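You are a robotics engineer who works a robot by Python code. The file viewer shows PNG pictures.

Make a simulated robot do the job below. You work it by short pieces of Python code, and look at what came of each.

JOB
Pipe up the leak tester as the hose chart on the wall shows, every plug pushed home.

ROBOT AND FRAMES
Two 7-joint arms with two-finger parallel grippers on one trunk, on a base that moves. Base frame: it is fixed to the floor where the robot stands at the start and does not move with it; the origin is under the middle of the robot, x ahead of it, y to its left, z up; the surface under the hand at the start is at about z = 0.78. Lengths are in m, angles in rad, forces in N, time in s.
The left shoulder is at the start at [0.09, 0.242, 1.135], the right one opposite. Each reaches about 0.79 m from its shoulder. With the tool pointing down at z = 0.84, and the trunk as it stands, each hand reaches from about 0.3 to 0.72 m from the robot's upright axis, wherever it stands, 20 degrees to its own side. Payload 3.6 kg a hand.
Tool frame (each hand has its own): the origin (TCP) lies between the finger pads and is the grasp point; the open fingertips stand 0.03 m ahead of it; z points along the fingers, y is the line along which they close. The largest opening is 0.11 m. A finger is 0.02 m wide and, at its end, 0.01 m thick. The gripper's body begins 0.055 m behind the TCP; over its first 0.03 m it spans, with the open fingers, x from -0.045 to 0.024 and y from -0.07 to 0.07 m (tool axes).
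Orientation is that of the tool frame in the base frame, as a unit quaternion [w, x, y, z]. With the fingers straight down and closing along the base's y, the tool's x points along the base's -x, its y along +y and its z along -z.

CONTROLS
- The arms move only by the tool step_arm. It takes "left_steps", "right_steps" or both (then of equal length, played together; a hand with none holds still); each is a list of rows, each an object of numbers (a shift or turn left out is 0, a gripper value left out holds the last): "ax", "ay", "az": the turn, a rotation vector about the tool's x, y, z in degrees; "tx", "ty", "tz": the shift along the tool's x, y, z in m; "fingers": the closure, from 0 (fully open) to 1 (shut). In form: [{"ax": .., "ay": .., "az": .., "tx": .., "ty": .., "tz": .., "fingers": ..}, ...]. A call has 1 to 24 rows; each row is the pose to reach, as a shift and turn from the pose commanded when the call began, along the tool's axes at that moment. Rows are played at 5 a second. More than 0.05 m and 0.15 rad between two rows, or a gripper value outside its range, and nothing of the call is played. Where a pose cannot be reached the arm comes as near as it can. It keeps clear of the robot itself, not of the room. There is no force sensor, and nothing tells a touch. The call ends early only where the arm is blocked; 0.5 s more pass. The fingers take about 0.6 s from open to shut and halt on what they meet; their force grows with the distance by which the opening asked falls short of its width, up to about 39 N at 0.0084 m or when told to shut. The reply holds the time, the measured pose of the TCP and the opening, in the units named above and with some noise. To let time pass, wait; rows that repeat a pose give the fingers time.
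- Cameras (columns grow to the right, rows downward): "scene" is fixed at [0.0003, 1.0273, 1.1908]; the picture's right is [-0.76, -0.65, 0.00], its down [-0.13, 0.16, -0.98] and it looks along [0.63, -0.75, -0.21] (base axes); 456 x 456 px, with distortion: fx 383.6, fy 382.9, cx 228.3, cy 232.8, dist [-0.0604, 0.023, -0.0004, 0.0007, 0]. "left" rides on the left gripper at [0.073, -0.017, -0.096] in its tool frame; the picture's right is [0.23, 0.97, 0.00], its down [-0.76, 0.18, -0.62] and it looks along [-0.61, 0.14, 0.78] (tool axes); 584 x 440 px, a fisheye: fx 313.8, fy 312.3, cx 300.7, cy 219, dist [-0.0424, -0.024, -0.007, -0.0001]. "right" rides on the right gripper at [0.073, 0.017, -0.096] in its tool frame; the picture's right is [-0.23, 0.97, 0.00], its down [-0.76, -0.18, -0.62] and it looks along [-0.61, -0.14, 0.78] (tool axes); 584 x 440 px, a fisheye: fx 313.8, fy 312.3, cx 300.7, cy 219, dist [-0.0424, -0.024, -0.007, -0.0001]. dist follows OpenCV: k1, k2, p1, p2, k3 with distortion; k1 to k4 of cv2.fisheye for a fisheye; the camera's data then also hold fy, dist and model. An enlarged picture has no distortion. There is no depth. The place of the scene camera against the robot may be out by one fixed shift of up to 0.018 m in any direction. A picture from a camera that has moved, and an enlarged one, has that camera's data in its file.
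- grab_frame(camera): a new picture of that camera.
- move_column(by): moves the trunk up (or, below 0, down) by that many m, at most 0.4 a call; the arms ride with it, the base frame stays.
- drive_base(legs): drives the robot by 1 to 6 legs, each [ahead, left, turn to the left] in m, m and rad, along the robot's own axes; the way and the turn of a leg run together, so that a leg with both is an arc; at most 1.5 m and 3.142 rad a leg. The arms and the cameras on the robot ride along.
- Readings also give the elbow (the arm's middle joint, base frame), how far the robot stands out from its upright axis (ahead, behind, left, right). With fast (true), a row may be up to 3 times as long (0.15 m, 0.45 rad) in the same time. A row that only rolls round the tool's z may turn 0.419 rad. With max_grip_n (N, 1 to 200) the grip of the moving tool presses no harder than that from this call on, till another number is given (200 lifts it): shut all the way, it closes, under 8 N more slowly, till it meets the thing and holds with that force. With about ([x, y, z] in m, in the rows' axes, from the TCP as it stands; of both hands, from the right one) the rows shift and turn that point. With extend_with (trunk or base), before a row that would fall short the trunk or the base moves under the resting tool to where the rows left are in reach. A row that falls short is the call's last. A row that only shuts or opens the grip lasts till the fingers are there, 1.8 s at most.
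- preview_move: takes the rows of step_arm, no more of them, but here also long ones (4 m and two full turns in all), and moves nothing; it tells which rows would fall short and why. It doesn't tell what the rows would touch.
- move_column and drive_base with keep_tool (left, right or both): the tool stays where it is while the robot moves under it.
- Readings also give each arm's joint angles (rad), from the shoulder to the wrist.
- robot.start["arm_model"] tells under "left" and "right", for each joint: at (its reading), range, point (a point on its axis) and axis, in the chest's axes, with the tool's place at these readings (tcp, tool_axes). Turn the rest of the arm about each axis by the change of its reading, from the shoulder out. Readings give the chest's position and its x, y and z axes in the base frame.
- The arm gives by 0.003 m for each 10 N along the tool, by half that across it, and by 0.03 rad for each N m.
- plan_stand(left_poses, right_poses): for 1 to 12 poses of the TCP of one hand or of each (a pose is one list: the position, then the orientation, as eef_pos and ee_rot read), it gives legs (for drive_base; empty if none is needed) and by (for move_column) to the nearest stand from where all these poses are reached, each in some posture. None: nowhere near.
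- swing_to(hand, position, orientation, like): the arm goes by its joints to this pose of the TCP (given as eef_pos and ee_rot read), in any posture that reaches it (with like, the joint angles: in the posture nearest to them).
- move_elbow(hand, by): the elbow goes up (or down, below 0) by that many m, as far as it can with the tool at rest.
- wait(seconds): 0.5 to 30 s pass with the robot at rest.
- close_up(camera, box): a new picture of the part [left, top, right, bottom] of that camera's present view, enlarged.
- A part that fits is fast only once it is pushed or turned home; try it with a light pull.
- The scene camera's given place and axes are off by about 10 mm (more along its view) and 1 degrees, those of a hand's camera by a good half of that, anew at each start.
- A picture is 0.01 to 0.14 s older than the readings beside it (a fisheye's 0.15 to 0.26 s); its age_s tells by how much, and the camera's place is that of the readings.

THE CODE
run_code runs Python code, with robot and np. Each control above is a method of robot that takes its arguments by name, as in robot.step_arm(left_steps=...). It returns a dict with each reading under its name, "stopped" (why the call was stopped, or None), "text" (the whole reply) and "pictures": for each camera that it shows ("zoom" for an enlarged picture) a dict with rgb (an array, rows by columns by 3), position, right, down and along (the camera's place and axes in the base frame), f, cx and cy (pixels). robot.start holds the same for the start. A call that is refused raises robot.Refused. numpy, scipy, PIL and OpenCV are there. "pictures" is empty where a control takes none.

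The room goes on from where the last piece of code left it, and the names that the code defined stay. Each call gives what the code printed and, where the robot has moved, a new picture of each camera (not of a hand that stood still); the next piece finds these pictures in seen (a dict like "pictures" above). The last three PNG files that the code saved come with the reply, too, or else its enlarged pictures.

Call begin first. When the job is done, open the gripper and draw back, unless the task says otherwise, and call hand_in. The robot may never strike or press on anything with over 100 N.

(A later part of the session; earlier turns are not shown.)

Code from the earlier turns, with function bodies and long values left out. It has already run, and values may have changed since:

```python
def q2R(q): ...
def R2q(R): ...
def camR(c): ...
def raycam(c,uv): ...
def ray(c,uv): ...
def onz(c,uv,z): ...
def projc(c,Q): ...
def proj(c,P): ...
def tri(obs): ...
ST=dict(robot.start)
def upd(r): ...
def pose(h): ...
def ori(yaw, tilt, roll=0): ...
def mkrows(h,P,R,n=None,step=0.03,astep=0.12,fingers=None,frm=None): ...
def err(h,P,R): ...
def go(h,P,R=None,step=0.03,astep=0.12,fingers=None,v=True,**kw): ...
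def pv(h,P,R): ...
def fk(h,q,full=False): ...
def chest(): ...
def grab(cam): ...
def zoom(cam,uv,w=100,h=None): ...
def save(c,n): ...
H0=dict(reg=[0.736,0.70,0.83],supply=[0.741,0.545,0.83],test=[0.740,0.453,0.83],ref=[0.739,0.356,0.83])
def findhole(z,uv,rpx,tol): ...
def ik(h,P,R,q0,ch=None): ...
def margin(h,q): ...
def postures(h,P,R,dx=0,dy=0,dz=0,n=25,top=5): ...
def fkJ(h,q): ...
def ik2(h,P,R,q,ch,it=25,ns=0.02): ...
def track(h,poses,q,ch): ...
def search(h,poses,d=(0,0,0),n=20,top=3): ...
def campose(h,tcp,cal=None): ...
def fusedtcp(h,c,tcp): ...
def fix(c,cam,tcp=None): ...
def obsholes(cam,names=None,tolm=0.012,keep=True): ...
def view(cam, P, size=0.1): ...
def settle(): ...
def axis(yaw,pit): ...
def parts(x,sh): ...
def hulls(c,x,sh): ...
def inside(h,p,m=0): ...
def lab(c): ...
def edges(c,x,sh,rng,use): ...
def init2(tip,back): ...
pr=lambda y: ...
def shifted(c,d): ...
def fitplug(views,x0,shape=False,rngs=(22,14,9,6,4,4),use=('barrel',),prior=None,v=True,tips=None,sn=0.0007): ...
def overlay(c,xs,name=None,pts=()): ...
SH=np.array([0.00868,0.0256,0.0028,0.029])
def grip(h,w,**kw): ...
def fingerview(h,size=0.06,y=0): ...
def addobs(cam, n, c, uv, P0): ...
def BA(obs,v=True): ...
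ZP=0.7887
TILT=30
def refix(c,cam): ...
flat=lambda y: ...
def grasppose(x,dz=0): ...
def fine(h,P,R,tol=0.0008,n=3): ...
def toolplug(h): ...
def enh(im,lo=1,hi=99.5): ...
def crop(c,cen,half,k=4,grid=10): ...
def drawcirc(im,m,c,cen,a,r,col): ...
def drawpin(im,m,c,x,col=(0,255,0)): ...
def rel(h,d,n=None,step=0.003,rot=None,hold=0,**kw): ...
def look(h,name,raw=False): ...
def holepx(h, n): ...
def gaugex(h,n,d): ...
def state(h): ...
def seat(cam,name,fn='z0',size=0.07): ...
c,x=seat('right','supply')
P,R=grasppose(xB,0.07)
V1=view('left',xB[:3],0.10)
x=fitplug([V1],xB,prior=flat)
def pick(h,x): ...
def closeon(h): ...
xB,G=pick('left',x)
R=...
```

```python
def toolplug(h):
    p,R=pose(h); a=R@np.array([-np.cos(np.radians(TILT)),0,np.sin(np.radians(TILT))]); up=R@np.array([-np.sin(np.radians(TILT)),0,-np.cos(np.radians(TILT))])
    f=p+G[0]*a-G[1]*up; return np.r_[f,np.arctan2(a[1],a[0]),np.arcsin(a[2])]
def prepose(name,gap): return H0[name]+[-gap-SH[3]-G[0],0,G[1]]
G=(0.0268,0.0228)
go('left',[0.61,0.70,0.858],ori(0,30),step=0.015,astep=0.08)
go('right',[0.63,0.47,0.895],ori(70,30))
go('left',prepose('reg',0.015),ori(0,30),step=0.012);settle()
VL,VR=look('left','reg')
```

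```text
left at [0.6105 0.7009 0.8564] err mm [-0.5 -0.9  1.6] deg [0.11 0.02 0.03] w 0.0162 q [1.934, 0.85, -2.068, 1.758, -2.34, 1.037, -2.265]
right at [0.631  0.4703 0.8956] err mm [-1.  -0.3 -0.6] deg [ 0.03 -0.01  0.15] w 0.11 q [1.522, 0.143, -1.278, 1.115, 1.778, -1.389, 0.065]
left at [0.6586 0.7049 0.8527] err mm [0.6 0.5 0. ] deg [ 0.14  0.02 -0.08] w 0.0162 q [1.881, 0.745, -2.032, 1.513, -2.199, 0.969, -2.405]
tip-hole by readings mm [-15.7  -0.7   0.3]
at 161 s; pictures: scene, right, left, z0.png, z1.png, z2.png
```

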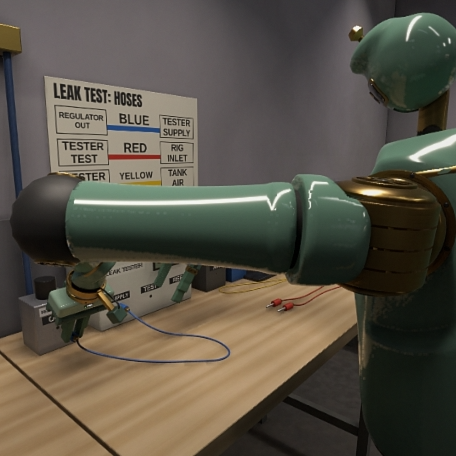

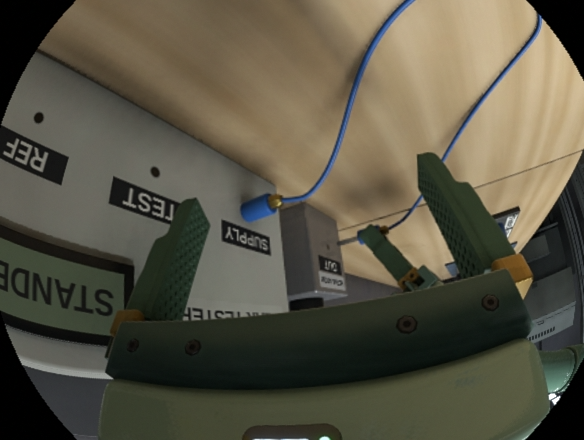

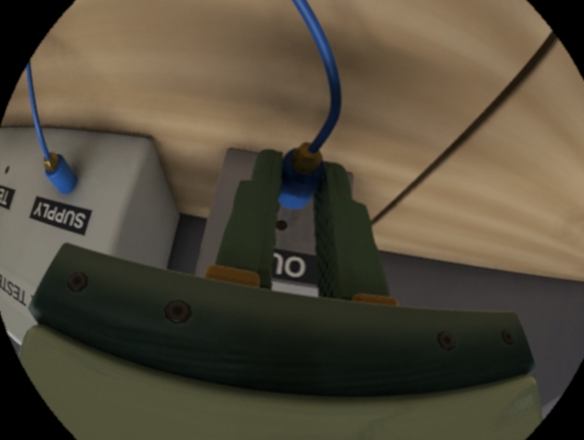

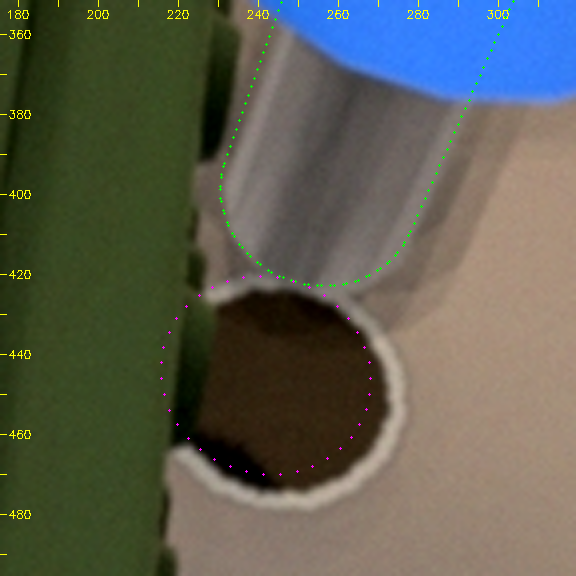

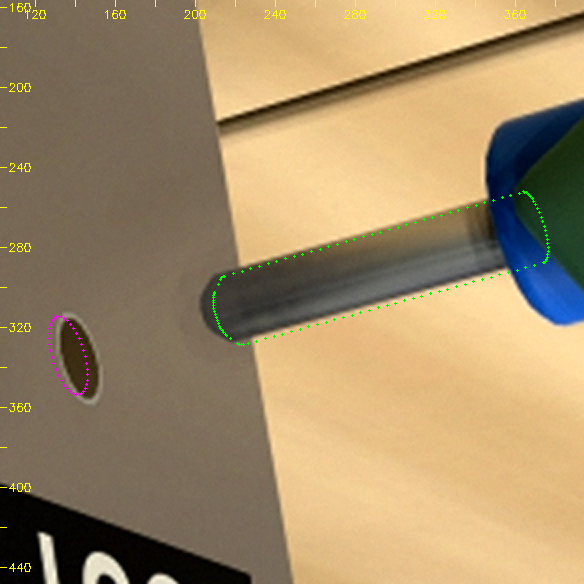

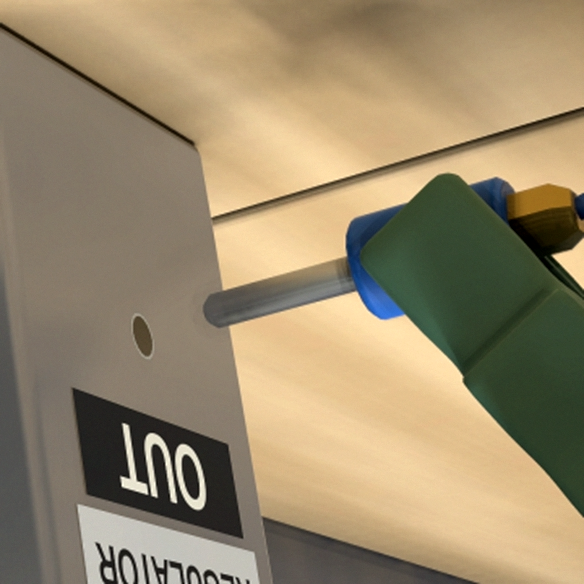

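```python
rel('left',[0.0105,0.0013,0.0009]);settle()
VL,VR=look('left','reg')
```

```text
left moved [10.2  1.9  0.7] at [0.6687 0.7065 0.8537] w 0.0162
tip-hole by readings mm [-5.5  1.   0.8]
at 163 s; pictures: scene, left, z0.png, z1.png, z2.png
```

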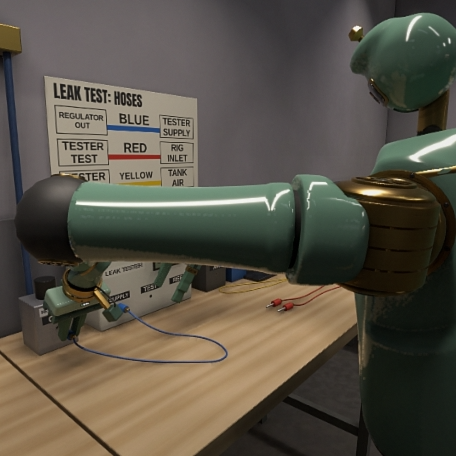

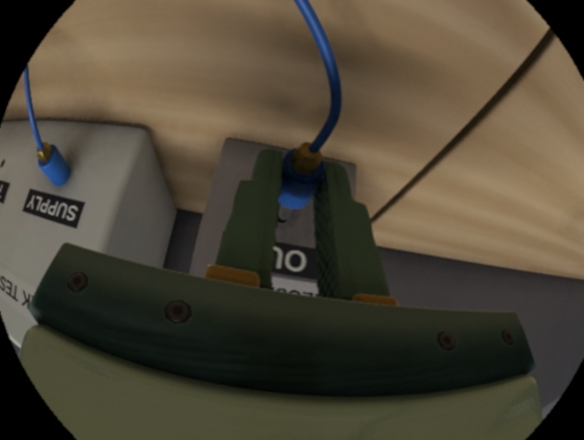

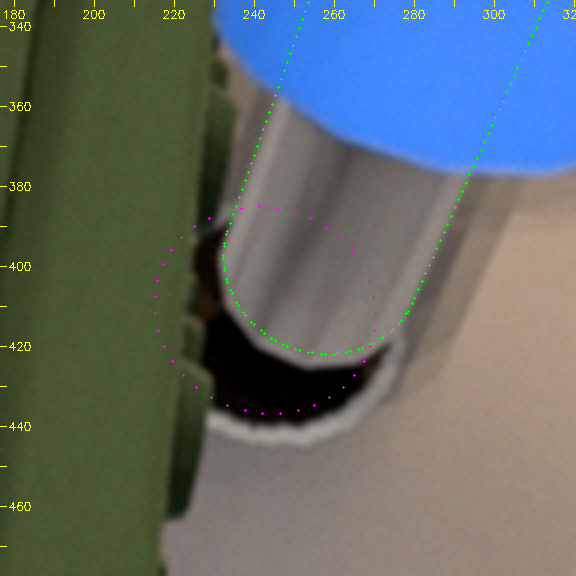

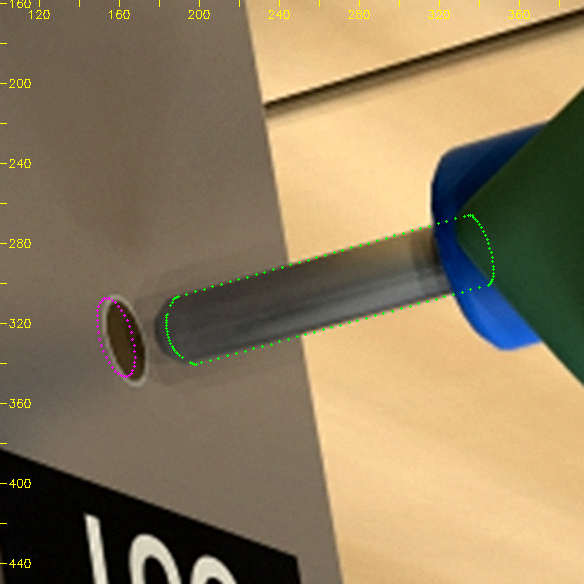

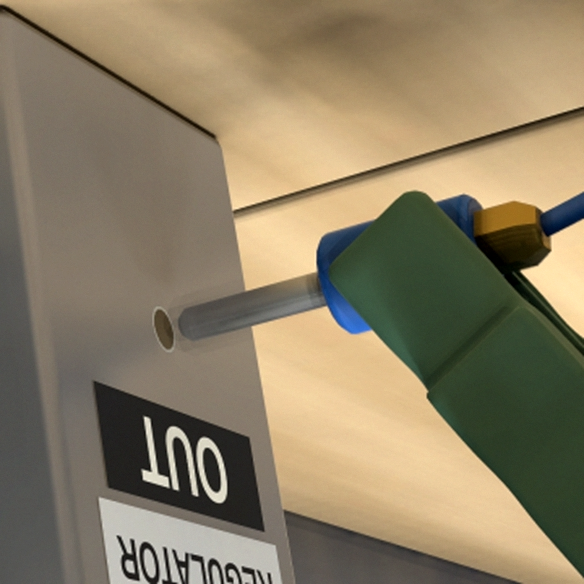

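```python
rel('left',[0.002,-0.0005,0]);x0=pose('left')[0][0]
rel('left',[0.018,0,0],step=0.002);settle()
VL,VR=look('left','reg')
```

```text
left moved [ 3.4 -1.7 -0.2] at [0.6721 0.7046 0.8533] w 0.0162
left moved [16.6  0.   0.7] at [0.6887 0.7046 0.854 ] w 0.0162
tip-hole by readings mm [14.6 -0.7  1.3]
at 166 s; pictures: scene, left, z0.png, z1.png, z2.png
```

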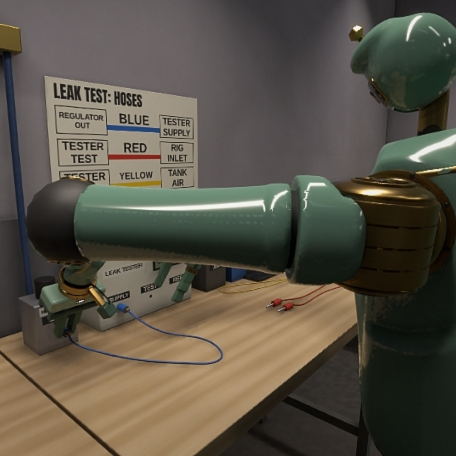

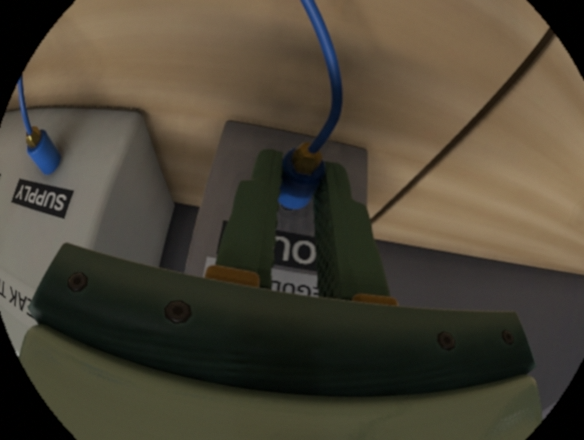

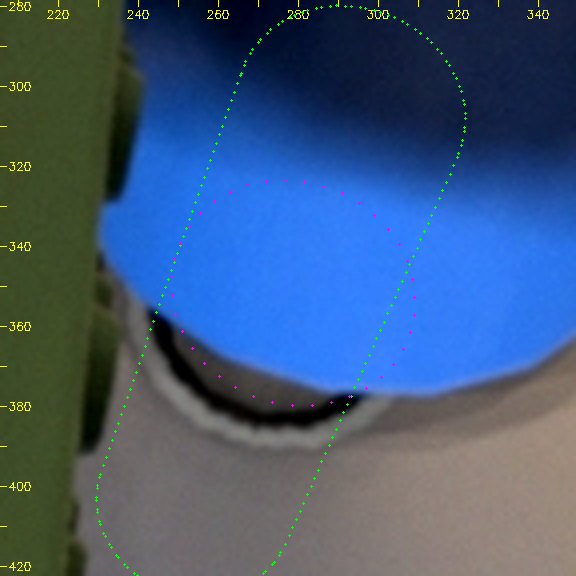

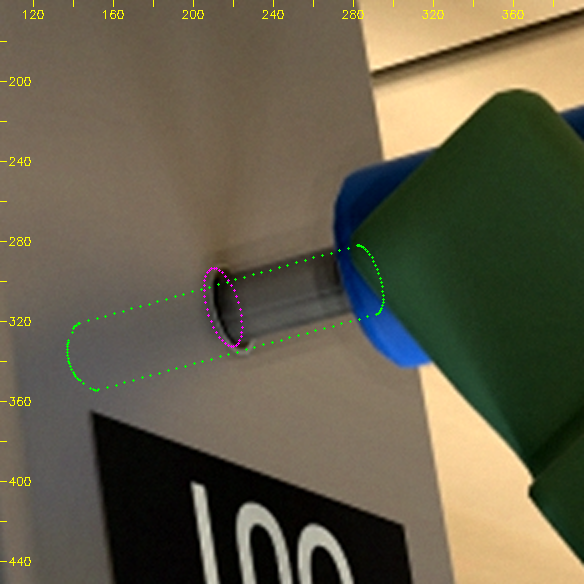

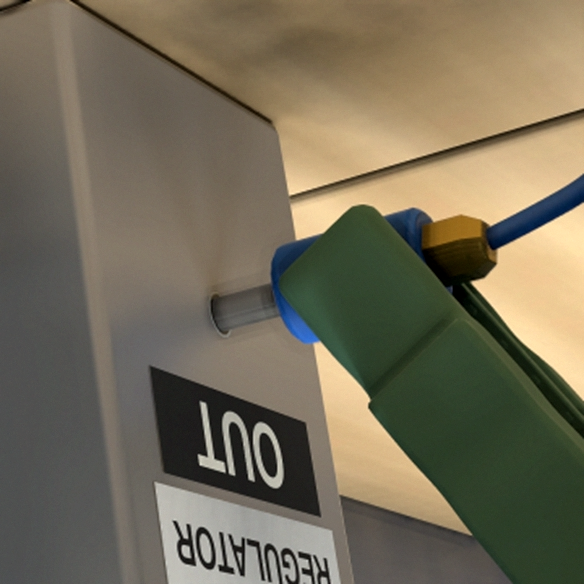

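```python
def pushhome(h,name,cmd,first):
    goal=H0[name][0]-G[0]
    rel(h,[first,0,0],step=0.002);cmd+=first;settle()
    for i in range(10):
        a=pose(h)[0][0]
        if cmd-a>0.0095: print('cap reached');break
        rel(h,[0.002,0,0],step=0.001);cmd+=0.002;settle();b=pose(h)[0][0]
        print('   lag mm',round((cmd-b)*1000,1),'to go',round((goal-b)*1000,1))
        if b-a<0.0004 and goal-b<0.003: print('stalled');break
    state(h);return cmd
CMD=pushhome('left','reg',0.6895,0.012)
VL,VR=look('left','reg')
```

```text
left moved [ 9.1  0.3 -0.4] at [0.6979 0.7049 0.8536] w 0.0162
left moved [ 0.9  0.1 -0.1] at [0.6989 0.705  0.8535] w 0.0162
   lag mm 4.5 to go 4.2
left moved [ 2.3  0.9 -0.4] at [0.7013 0.7059 0.8531] w 0.0162
   lag mm 4.1 to go 1.8
left moved [ 0.1 -0.3  0.5] at [0.7015 0.7056 0.8535] w 0.0162
   lag mm 6.0 to go 1.7
stalled
    [0.7015 0.7056 0.8535] fk [0.7024 0.7052 0.8544] [0.08 0.45 0.14] chest [0.0779 0.4278 1.1189] [0.0009, 0.43, -0.003]
tip-hole by readings mm [27.1  0.4  0.3]
at 172 s; pictures: scene, left, z0.png, z1.png, z2.png
```

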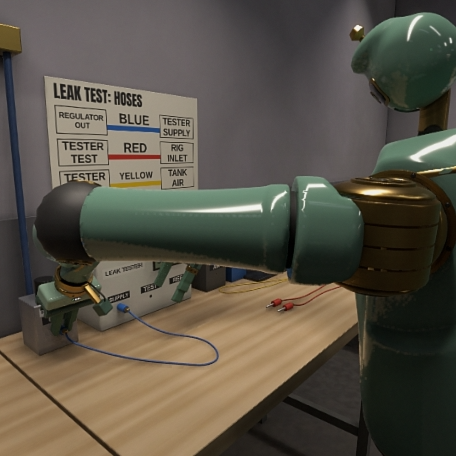

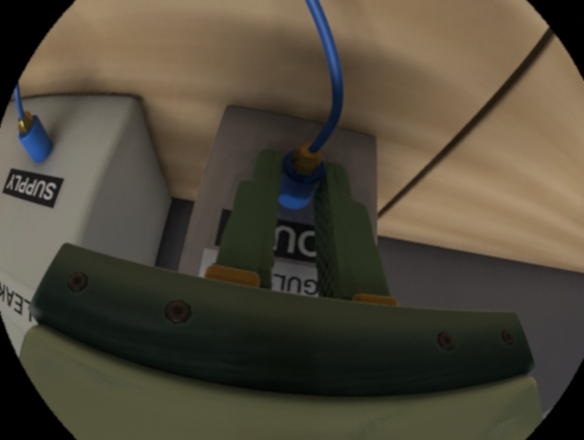

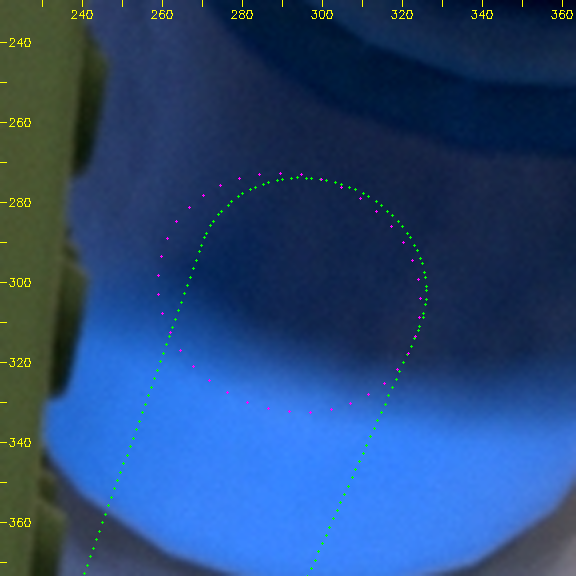

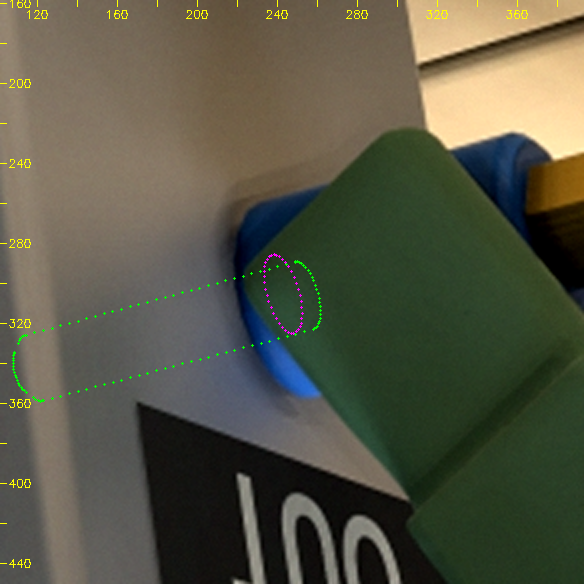

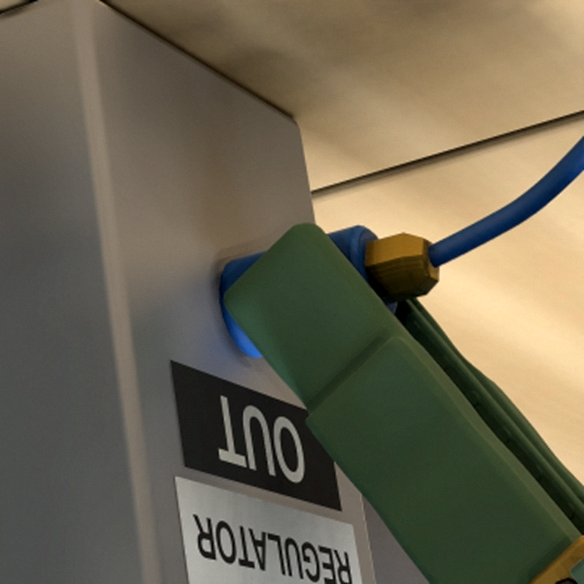

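```python
def finish(h,cmd):
    a=pose(h)[0][0]
    rel(h,[a-0.002-cmd,0,0],step=0.0015);settle();b=pose(h)[0][0];print('after light pull moved mm',round((b-a)*1000,2));state(h)
    if b-a<-0.0012: print('NOT HOLDING');return False
    rel(h,[0.001,0,0]);grip(h,0.03);settle();state(h)
    rel(h,[-0.012,0,0.035],step=0.006);settle();return True
a=pose('left')[0][0];rel('left',[0.0025,0,0],step=0.001);CMD+=0.0025;settle();state('left')
if pose('left')[0][0]-a<0.0004:
    finish('left',CMD);c,x=seat('right','reg');overlay(c,[x],'z1')
```

```text
left moved [0.1 0.  0.1] at [0.7016 0.7056 0.8536] w 0.0162
    [0.7016 0.7056 0.8537] fk [0.7014 0.7053 0.8543] [0.16 0.71 0.28] chest [0.0756 0.4288 1.118 ] [0.0009, 0.4299, -0.003]
left moved [-0.6 -0.7 -1. ] at [0.701  0.7049 0.8527] w 0.0162
after light pull moved mm -0.7
    [0.7009 0.7049 0.8526] fk [0.7017 0.7036 0.8538] [ 0.22 -0.38  0.06] chest [0.0797 0.4271 1.1183] [0.001, 0.4299, -0.005]
left moved [0.1 0.  0.1] at [0.701  0.7049 0.8527] w 0.0162
    [0.7002 0.7052 0.8534] fk [0.6984 0.7059 0.8548] [-0.11 -0.02 -0.03] chest [0.0774 0.4292 1.1187] [0.0009, 0.4299, -0.005]
left moved [-12.1   1.4  35.3] at [0.6881 0.7066 0.8887] w 0.0304
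front [0.7298 0.7054 0.8298] yaw,pitch [-1.67  1.08] +- [2.81 0.94] tip [0.7588 0.7045 0.8304]  n [68] med px 0.09 shift mm [ 0.  -0.2  0.9]
reg gap mm 0.16
at 180 s; pictures: scene, left, z0.png, z1.png
```

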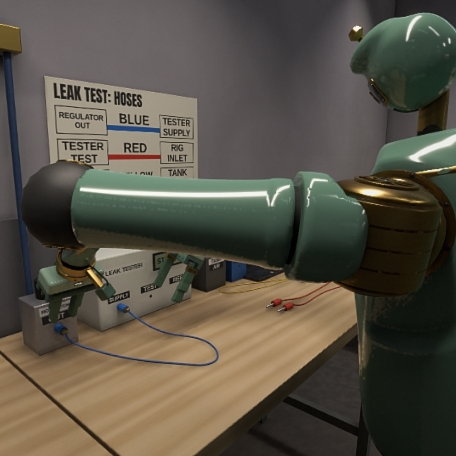

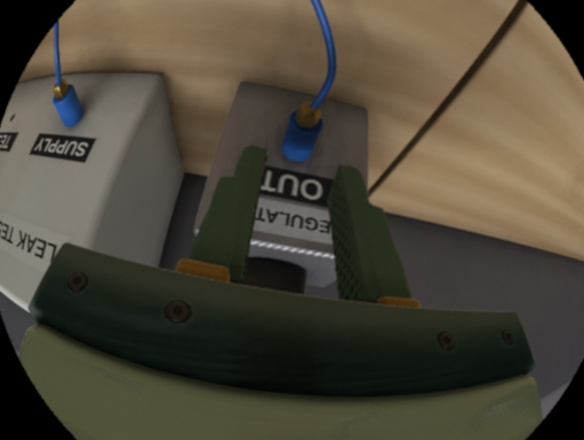

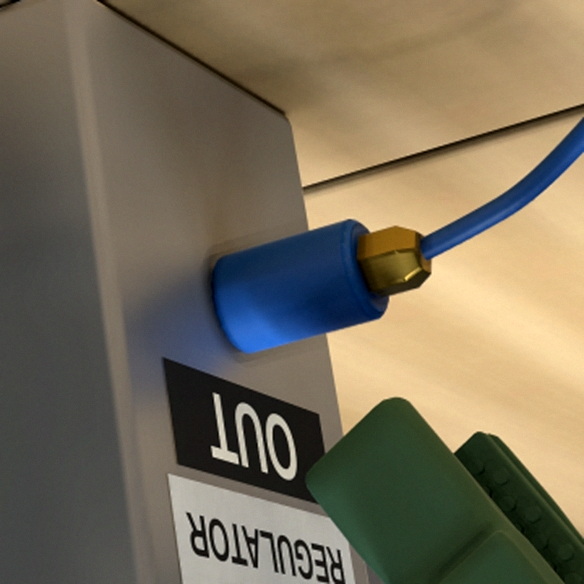

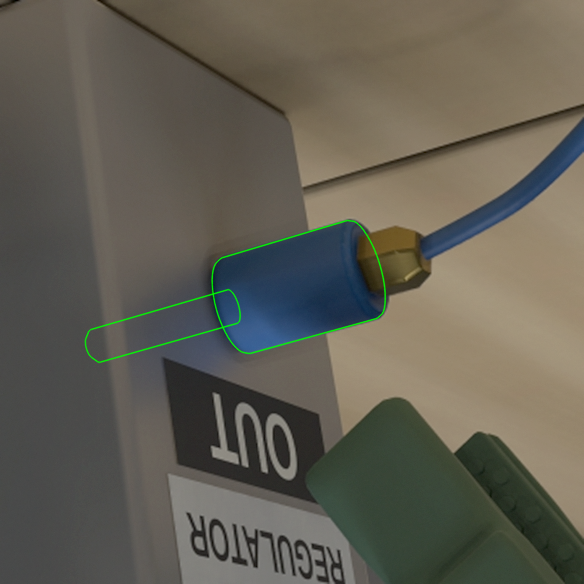

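```python
go('left',[0.58,0.70,0.96],ori(0,30));go('right',[0.55,0.30,1.0],ori(50,30));go('left',[0.52,0.66,1.06],ori(0,25))
seqY=[([0.605,-0.04,0.81],ori(-100,30)),([0.6,0.1,0.98],ori(-50,30)),([0.70,0.36,0.853],ori(0,30)),([0.57,-0.02,0.81],ori(-100,30)),([0.70,0.2,0.853],ori(0,30))]
seqR=[([0.487,0.18,0.81],ori(92,30)),([0.70,0.455,0.853],ori(0,30)),([0.527,0.18,0.81],ori(92,30)),([0.70,0.087,0.853],ori(0,30))]
for nm,h,sq,ys in [('Y','left',seqY,(-0.2,-0.1,0.0)),('Y','right',seqY,(0.25,0.35)),('R','left',seqR,(0.0,0.1)),('R','right',seqR,(0.4,0.5))]:
    for y in ys:
        print(nm,h,y);search(h,sq,(0.03,y-0.43,0),n=20,top=2)
```

```text
left at [0.5793 0.6992 0.9603] err mm [ 0.7  0.8 -0.3] deg [-0.17  0.02  0.19] w 0.0304 q [2.19, 0.941, -2.047, 1.939, -2.227, 1.262, -2.4]
right at [0.549  0.3013 1.0023] err mm [ 1.  -1.3 -2.3] deg [0.15 0.47 0.28] w 0.11 q [1.684, 0.77, -1.269, 1.909, 1.894, -1.552, 0.716]
left at [0.5211 0.6587 1.0605] err mm [-1.1  1.3 -0.5] deg [-0.25  0.07  0.06] w 0.0304 q [2.435, 0.899, -1.957, 2.051, -2.023, 1.573, -2.484]
Y left -0.2
  margin 0.01 elbow zmin 0.96 [[1.14, 0.53, -0.88, 1.29, -2.26, 1.8, 1.37], [1.19, 0.95, -0.63, 1.73, -2.29, 1.85, 2.26], [1.27, 0.81, -0.65, 0.7, -2.4, 1.31, 2.45], [1.18, 0.72, -1.08, 1.48, -2.03, 1.62, 1.51], [1.11, 0.79, -0.71, 1.3, -2.66, 1.46, 2.99]]
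Y left -0.1
  margin 0.15 elbow zmin 0.89 [[0.91, -0.25, 0.07, 1.24, 1.34, -2.56, -0.49], [1.06, 0.5, -0.35, 1.82, 1.93, -2.36, 0.71], [0.98, 0.57, -0.11, 1.15, 1.1, -1.67, 0.37], [0.93, 0.29, -0.62, 1.46, 1.8, -2.06, -0.36], [0.99, 0.5, -0.48, 1.43, 1.1, -1.75, 0.88]]
  margin 0.02 elbow zmin 0.87 [[0.91, -0.21, 0.01, 1.24, 2.52, 2.53, 0.66], [1.0, 0.28, -0.13, 1.82, 2.68, 2.84, 1.54], [1.12, 0.1, 0.68, 1.15, 2.4, 1.83, 1.91], [0.79, -0.09, -0.11, 1.46, 2.6, 2.65, 0.68], [0.95, -0.14, 0.37, 1.43, 2.32, 1.93, 2.17]]
Y left 0.0
  margin 0.12 elbow zmin 0.9 [[0.98, -0.29, -0.2, 1.06, 1.23, -2.18, -0.53], [1.12, 0.28, -0.49, 1.8, 1.79, -2.38, 0.87], [0.94, 0.51, -0.29, 1.36, 1.09, -1.75, 0.68], [1.04, 0.11, -0.79, 1.33, 1.67, -1.88, -0.33], [1.09, 0.4, -0.71, 1.44, 1.07, -1.78, 1.13]]
  margin 0.03 elbow zmin 0.87 [[0.97, -0.37, -0.05, 1.06, 2.64, 2.23, 0.96], [1.03, 0.06, -0.27, 1.8, 2.53, 2.8, 1.67], [0.98, -0.01, 0.42, 1.36, 2.41, 1.92, 2.11], [0.83, -0.29, -0.17, 1.33, 2.64, 2.41, 0.93], [0.9, -0.16, 0.07, 1.44, 2.34, 1.94, 2.47]]
Y right 0.25
  none
Y right 0.35
  margin 0.39 elbow zmin 1.09 [[1.74, 0.67, -1.98, 1.27, -2.43, 1.85, -1.31], [2.19, 0.64, -2.01, 1.8, -2.37, 1.85, -1.73], [1.77, -0.01, -1.91, 1.04, -2.27, 1.23, -2.24], [1.83, 0.71, -2.1, 1.48, -2.37, 1.82, -1.14], [1.84, 0.43, -1.98, 1.4, -2.26, 1.09, -2.25]]
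  margin 0.03 elbow zmin 0.86 [[0.91, 0.03, 0.13, 1.27, 0.34, -2.48, 2.36], [1.0, -0.37, 0.11, 1.8, 0.3, -2.75, 1.55], [1.19, -0.16, -0.75, 1.04, 0.74, -1.77, 1.27], [0.79, -0.04, 0.16, 1.48, 0.36, -2.61, 2.39], [1.04, 0.2, -0.6, 1.4, 0.92, -1.87, 1.13]]
R left 0.0
  none
R left 0.1
  margin 0.33 elbow zmin 1.09 [[1.75, 0.1, -1.98, 1.57, -2.34, 2.07, -0.75], [1.88, 0.84, -2.05, 1.37, -2.0, 0.87, -2.67], [1.76, 0.06, -2.0, 1.39, -2.31, 2.04, -0.87], [1.78, -0.02, -1.93, 1.04, -2.25, 1.21, -2.23]]
R right 0.4
  margin 0.13 elbow zmin 0.87 [[0.54, 0.6, -0.27, 1.9, 1.97, -2.18, -0.26], [1.27, -0.27, -0.83, 0.83, 0.73, -1.67, 1.3], [0.85, 0.81, -0.69, 1.73, 1.97, -1.75, -0.46], [1.09, 0.64, -0.71, 1.42, 1.21, -1.6, 0.93]]
R right 0.5
  margin 0.38 elbow zmin 0.88 [[0.49, 0.8, -0.14, 1.77, 2.11, -2.14, -0.5], [1.13, -0.02, -0.71, 1.21, 0.81, -1.84, 1.25], [0.74, 0.9, -0.48, 1.6, 2.11, -1.89, -0.66], [1.04, 0.73, -0.54, 1.27, 1.26, -1.53, 0.63]]
at 184 s; pictures: scene, right, left
```

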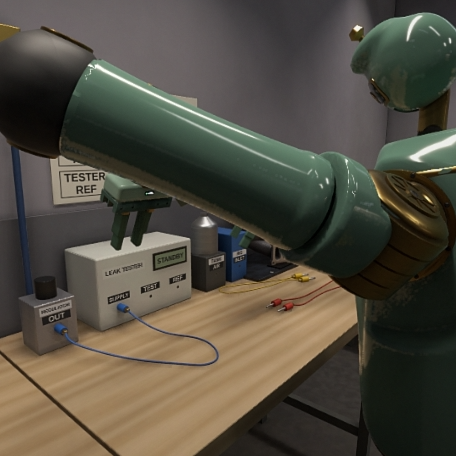

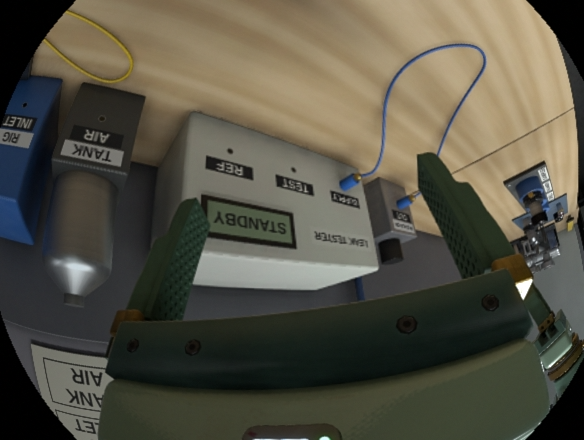

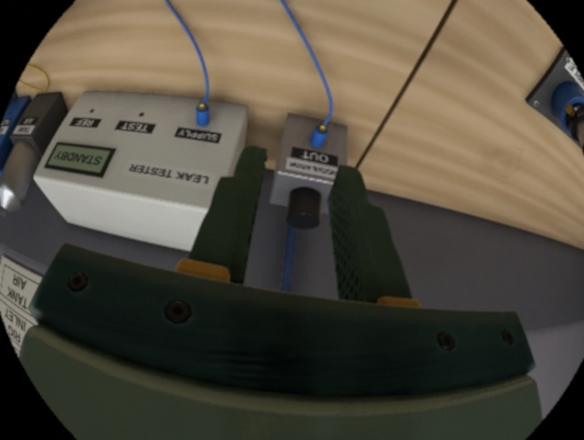

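```python
go('right',[0.50,0.13,1.10],ori(20,30))
P=[0.52,0.10,1.10]
q,e,el=ik2('right',P,ori(-10,25),[2.1,0.8,-1.8,1.9,-2.3,1.7,-2.2],chest(),it=12,ns=0.003);print(q,e,el)
try:
    r=upd(robot.swing_to(hand='right',position=P,orientation=R2q(ori(-10,25)),like=[float(a) for a in q]));print(r['right_joint angles'])
except robot.Refused as ex: print(ex)
r=upd(robot.drive_base(legs=[[0.01,-0.06,0]]));print(r['robot x, y, heading'])
pv('right',[0.605,-0.04,0.81],ori(-100,30))
```

```text
right at [0.4996 0.1296 1.0998] err mm [0.4 0.4 0.2] deg [-0.02  0.27 -0.15] w 0.11 q [1.957, 1.208, -1.241, 2.068, 2.168, -1.829, 1.107]
[ 2.4099  1.1012 -1.8097  1.9466 -2.1526  1.8544 -2.7362] 8.886119947416683e-17 [ 0.2351 -0.0784  1.206 ]
[2.447, 1.1, -1.836, 1.951, -2.138, 1.854, -2.735]
[0.007, 0.37, 0.003]
every row is in reach
at 193 s; pictures: scene, right, left
```

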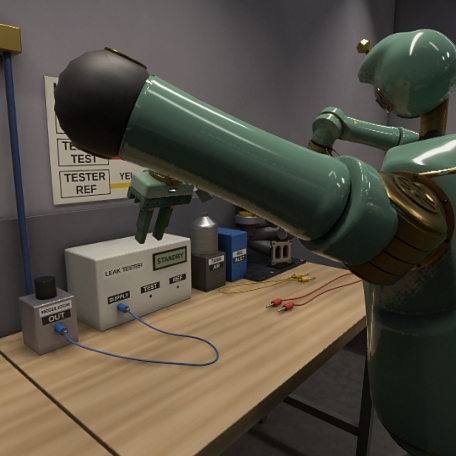

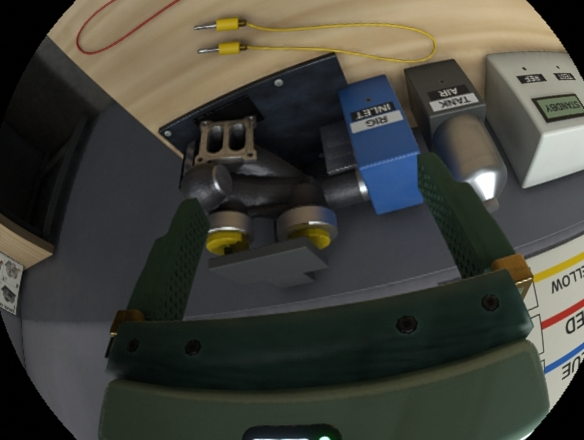

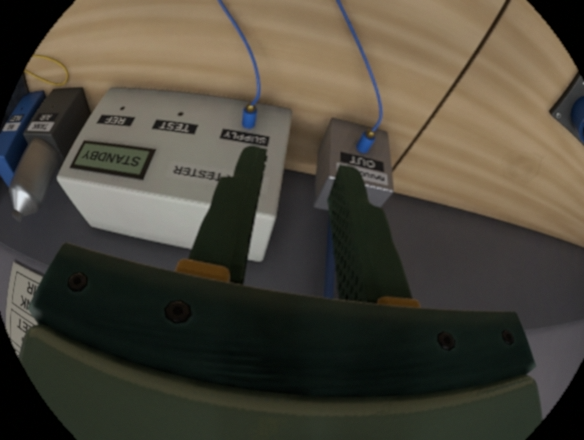

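```python
cR1=fix(seen['right'],'right'); cS=fix(robot.start['pictures']['right'],'right',(np.array(robot.start['right_eef_pos']),q2R(robot.start['right_ee_rot'])))
print('flange',tri([(cR1,(254,157)),(cS,(284,232))]),tri([(cR1,(197,162)),(cS,(246,226))]),'boss',tri([(cR1,(220,183)),(cS,(258,243))]))
print('plate',onz(cR1,[(158,131),(337,53)],0.792))
ya=onz(cR1,[(218,49),(241,47)],ZP);yb=onz(cR1,[(217,26),(239,22)],ZP);print(ya,yb)
def initfb(f): d=f[0]-f[1]; return np.r_[f[0],np.arctan2(d[1],d[0]),0]
yA,yB=initfb(ya),initfb(yb)
go('right',[0.56,-0.05,0.92],ori(-10,5),fingers=1-0.028/0.11);settle()
V1=view('right',(yA[:3]+yB[:3])/2,0.12);yA=fitplug([V1],yA,prior=flat,rngs=(30,22,14,9,6,4));overlay(V1,[yA],'z0');yB=fitplug([V1],yB,prior=flat,rngs=(30,22,14,9,6,4));overlay(V1,[yB],'z1');
```

```text
flange (array([ 0.7207, -0.0867,  0.8753]), [array([-1.2, -0.8]), array([0.7, 0.7])]) (array([ 0.6788, -0.1528,  0.8861]), [array([-0.1, -0.1]), array([0.1, 0.1])]) boss (array([ 0.7077, -0.1336,  0.9105]), [array([-1.2, -0.9]), array([0.7, 0.8])])
plate [[ 0.6633 -0.2389  0.792 ]
 [ 0.6623  0.0704  0.792 ]]
[[ 0.5857 -0.068   0.7887]
 [ 0.5989 -0.0405  0.7887]] [[ 0.5528 -0.0504  0.7887]
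 [ 0.5621 -0.0239  0.7887]]
right at [ 0.5593 -0.0512  0.9212] err mm [ 0.7  1.2 -1.2] deg [ 0.14 -0.06 -0.11] w 0.0281 q [2.087, 1.089, -2.004, 1.55, -1.955, 1.597, -3.018]
front [ 0.5867 -0.068   0.7886] yaw,pitch [-116.06    0.04] +- [0.63 0.29] tip [ 0.574  -0.094   0.7886]  n [46] med px 0.6 shift mm [-0.  -0.   0.8]
front [ 0.5515 -0.051   0.7885] yaw,pitch [-115.9     0.05] +- [0.43 0.28] tip [ 0.5388 -0.0771  0.7886]  n [55] med px 0.52 shift mm [0.  0.  0.9]
at 196 s; pictures: scene, right, z0.png, z1.png
```

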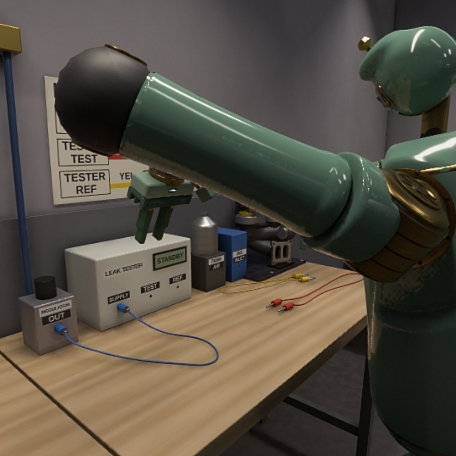

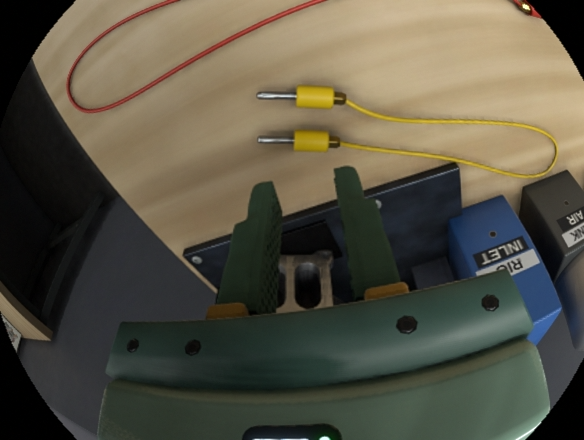

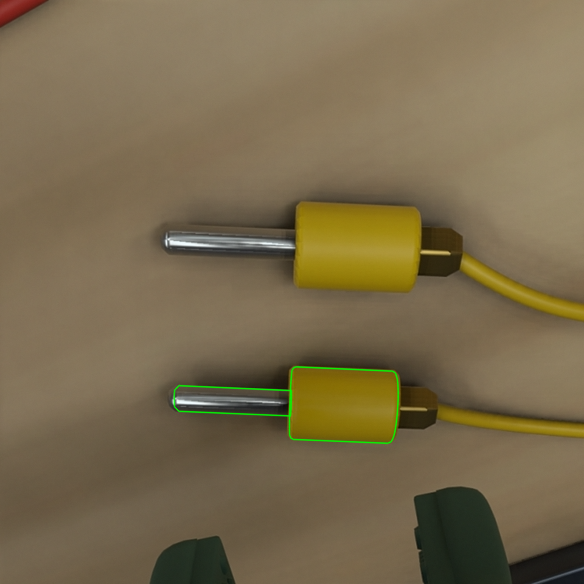

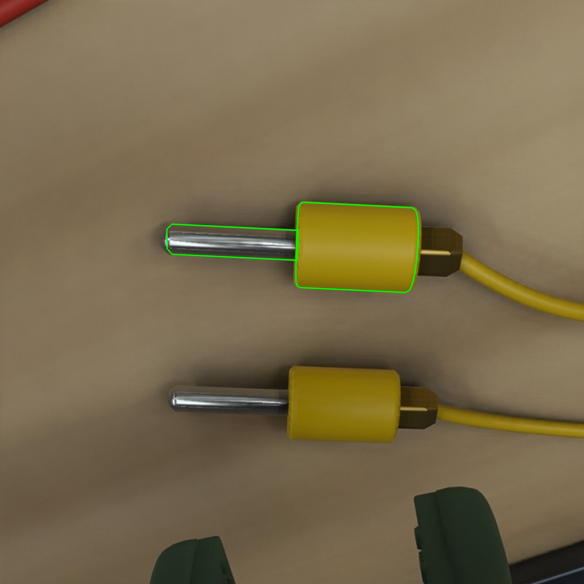

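```python
SH[3]=0.030
P,R=grasppose(yA,0.08);pv('right',P,R)
go('right',[0.56,-0.04,0.92],ori(-70,20));go('right',P,R);settle()
pv('right',*grasppose(yA))
V2=view('right',yA[:3],0.10);x=fitplug([V1,V2],yA,prior=flat);overlay(V2,[x],'z0');
```

```text
every row is in reach
right at [ 0.5619 -0.0402  0.9196] err mm [-1.9  0.2  0.4] deg [-0.35 -0.35  0.12] w 0.0281 q [2.061, 1.002, -2.007, 1.67, -2.316, 1.759, -1.787]
right at [ 0.597  -0.0443  0.8906] err mm [1.6 0.6 1.1] deg [-0.11  0.45  0.14] w 0.0281 q [1.913, 0.644, -2.047, 1.112, -2.316, 2.04, -1.36]
every row is in reach
front [ 0.586  -0.0685  0.7885] yaw,pitch [-115.77    0.04] +- [0.29 0.27] tip [ 0.573  -0.0956  0.7885]  n [47, 58] med px 0.51 shift mm [-0.7 -0.5  0.5  0.7  0.5  0.5]
at 200 s; pictures: scene, right, z0.png
```

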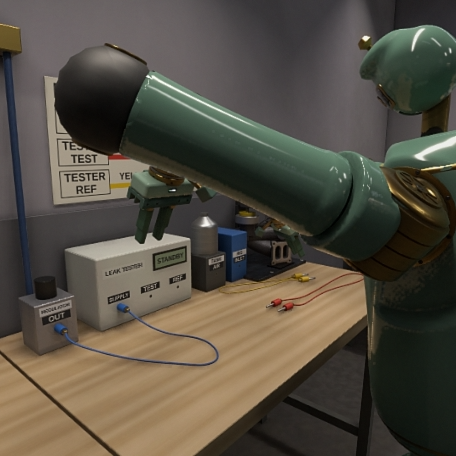

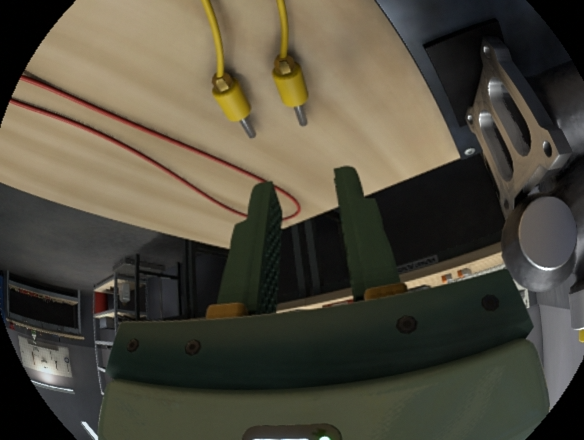

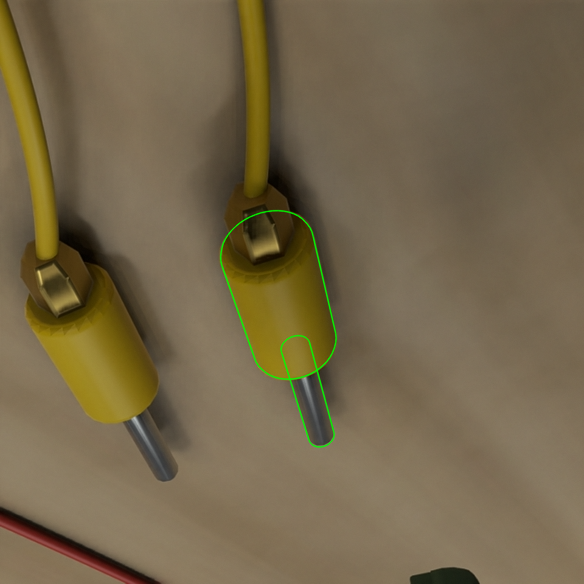

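```python
yA,G=pick('right',x);closeon('right')
```

```text
right at [ 0.5968 -0.0444  0.8336] err mm [1.  0.2 0.1] deg [ 0.43 -0.   -0.17] w 0.0281 q [1.78, 0.609, -2.021, 1.033, -2.309, 1.932, -1.304]
front [ 0.5853 -0.0696  0.7886] yaw,pitch [-115.64    0.03] +- [0.2  0.28] tip [ 0.5723 -0.0966  0.7887]  n [71] med px 0.07 shift mm [0.  0.  0.4]
right at [ 0.5974 -0.0453  0.8185] err mm [-0.4  0.1 -0.8] deg [-0.29 -0.16  0.04] w 0.0281 q [1.74, 0.599, -2.007, 0.997, -2.297, 1.895, -1.3]
right at [ 0.5976 -0.0455  0.8113] err mm [-0.6  0.3  0.4] deg [-0.2  -0.1   0.02] w 0.0281 q [1.724, 0.593, -2.002, 0.981, -2.295, 1.881, -1.295]
front [ 0.5855 -0.0687  0.7887] yaw,pitch [-115.73    0.03] +- [0.21 0.28] tip [ 0.5724 -0.0957  0.7888]  n [65] med px 0.02 shift mm [-0.  -0.  -0.2]
front ahead of TCP 0.025890334243760946 side -0.0009377661326839226 below 0.0226640905452562
width 0.0162
at 207 s; pictures: scene, right, z0.png, z1.png
```

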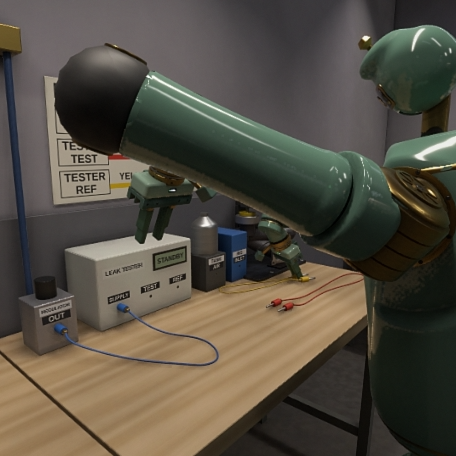

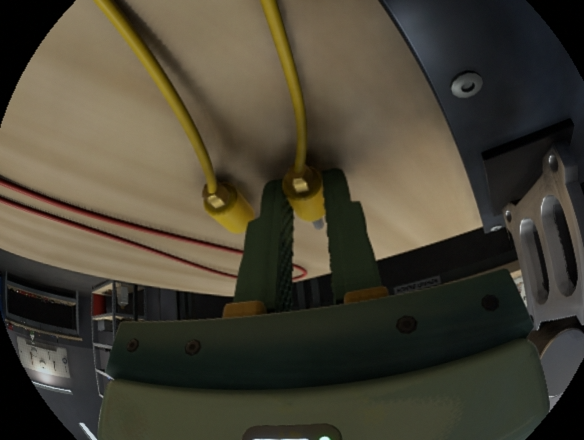

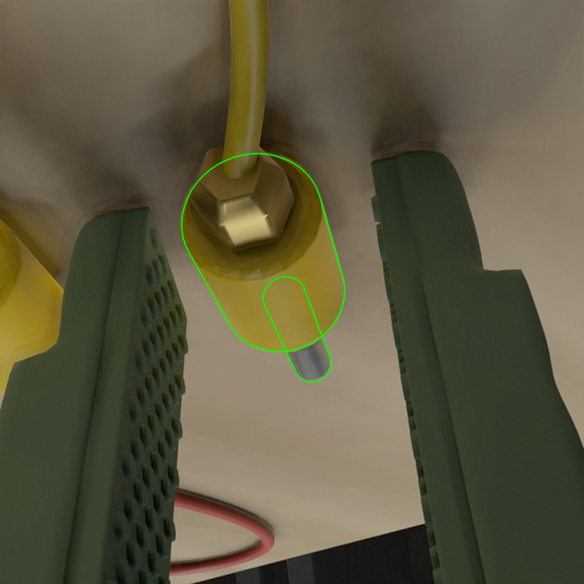

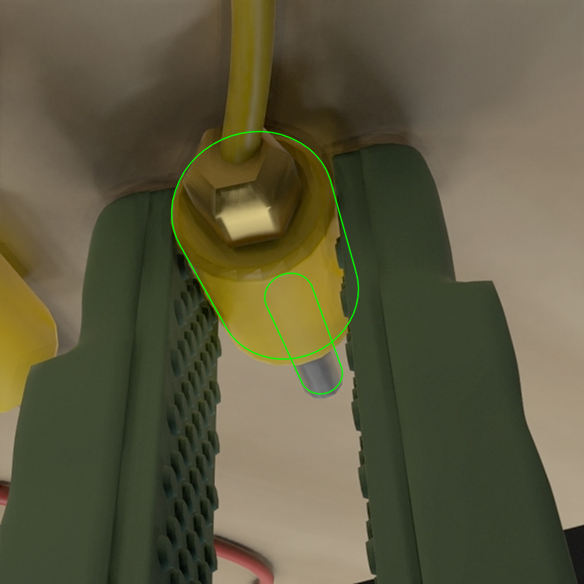

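```python
p,R=pose('right');go('right',p+[0,0.005,0.05],R,step=0.012)
go('right',[0.60,0.07,0.97],ori(-60,30),step=0.015,astep=0.08)
go('right',[0.63,0.22,0.98],ori(-5,30),step=0.015,astep=0.08);settle()
save(zoom('scene',(265,275),150),'z0')
```

```text
right at [ 0.597  -0.0408  0.8616] err mm [ 0.2  0.5 -0.3] deg [ 0.03  0.15 -0.04] w 0.0162 q [1.85, 0.623, -2.042, 1.077, -2.295, 1.981, -1.33]
right at [0.6004 0.0727 0.9698] err mm [-0.4 -2.7  0.2] deg [ 0.41 -0.08  0.17] w 0.0162 q [2.135, 0.668, -2.023, 1.656, -2.395, 1.873, -1.731]
right at [0.6295 0.2184 0.9813] err mm [ 0.5  1.6 -1.3] deg [-0.35  0.31 -0.11] w 0.0162 q [2.075, 0.553, -1.881, 1.7, -2.271, 1.435, -2.238]
at 215 s; pictures: scene, right, z0.png
```

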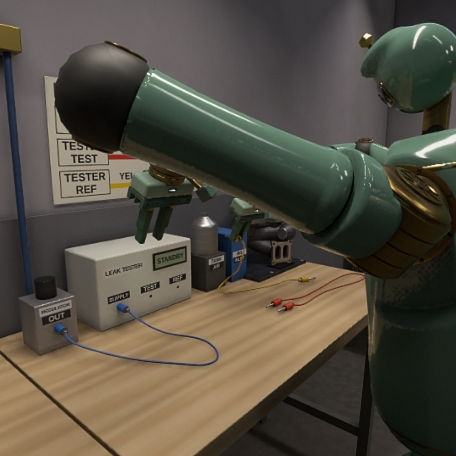

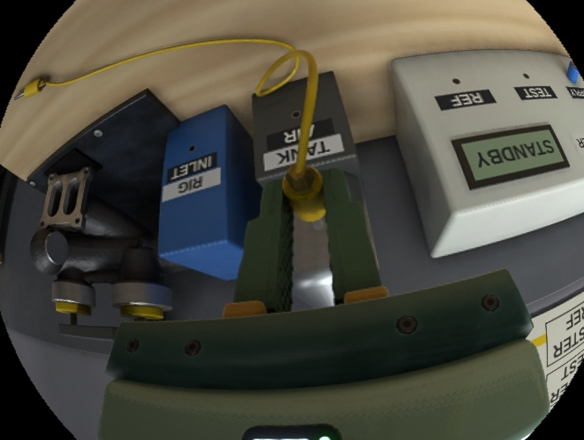

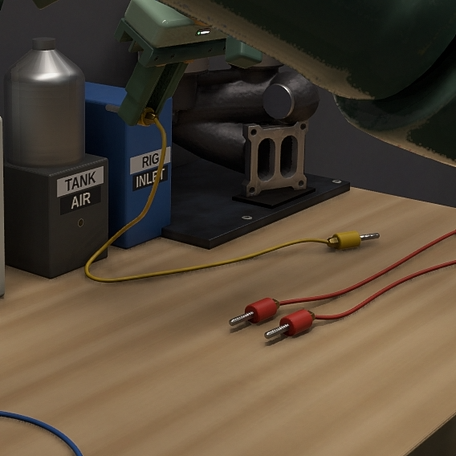

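```python
go('left',[0.54,0.70,1.04],ori(-20,25),fingers=1)
go('right',[0.63,0.39,0.99],ori(0,30),step=0.015);settle()
save(zoom('scene',(250,275),170),'z0')
```

```text
left at [0.5388 0.6842 1.0434] err mm [ 1.2 15.8 -3.4] deg [-0.06 -0.12 -2.82] w 0.0 q [2.77, 1.035, -2.47, 1.97, -1.677, 1.196, -3.012]
right at [0.6289 0.3918 0.9901] err mm [ 1.1 -1.8 -0.1] deg [-0.3   0.27 -0.2 ] w 0.0162 q [2.059, 0.08, -1.824, 1.372, -2.208, 1.487, -2.215]
at 220 s; pictures: scene, right, left, z0.png
```

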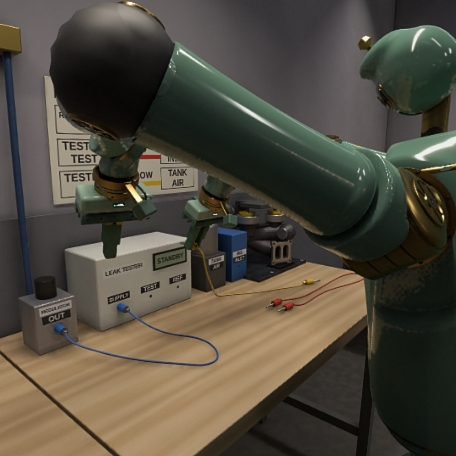

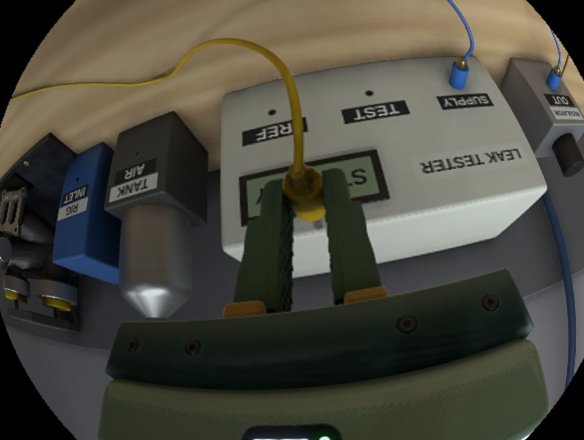

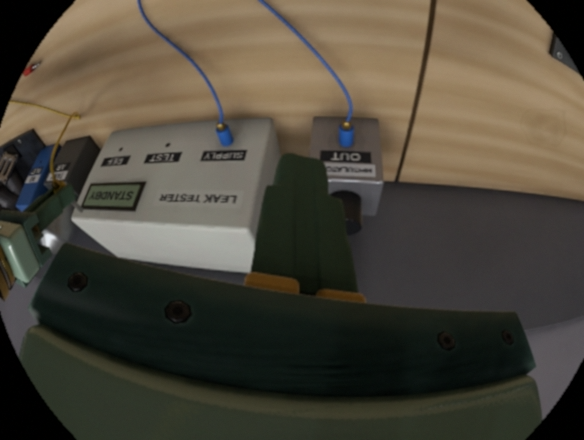

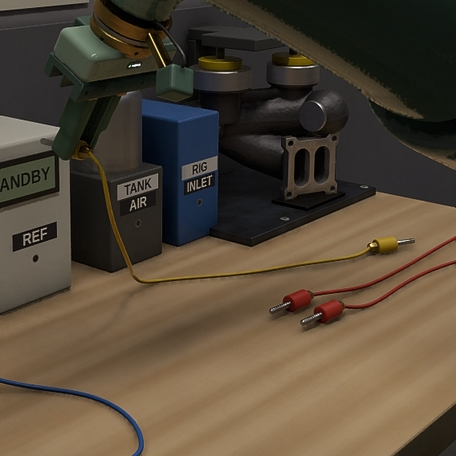

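```python
G=(0.0265,0.0223)
go('right',[0.62,0.37,0.87],ori(0,30),step=0.012)
go('right',prepose('ref',0.015),ori(0,30),step=0.012)
go('left',[0.58,0.60,0.95],ori(-15,30))
pv('left',[0.665,0.57,0.895],ori(-25,30))
go('left',[0.665,0.57,0.895],ori(-25,30));settle()
VR,VL=look('right','ref')
```

```text
right at [0.6207 0.3702 0.8706] err mm [-0.7 -0.2 -0.6] deg [-0.05 -0.09 -0.25] w 0.0162 q [1.845, 0.122, -1.911, 1.433, -2.396, 1.356, -2.039]
right at [0.6592 0.3598 0.8525] err mm [-0.5  0.4 -0.2] deg [0.1  0.27 0.5 ] w 0.0162 q [1.787, 0.093, -1.911, 1.248, -2.361, 1.272, -2.131]
left at [0.5801 0.6    0.9518] err mm [-0.1  0.  -1.8] deg [ 0.08  0.17 -0.11] w 0.0 q [2.318, 0.853, -2.251, 1.972, -2.053, 0.983, -2.463]
every row is in reach
left at [0.6651 0.5698 0.893 ] err mm [-0.1  0.2  2. ] deg [-0.05  0.05  0.21] w 0.0 q [2.046, 0.641, -2.159, 1.529, -1.801, 0.787, -2.84]
tip-hole by readings mm [-14.3  -1.2   0.3]
at 227 s; pictures: scene, right, left, z0.png, z1.png, z2.png
```

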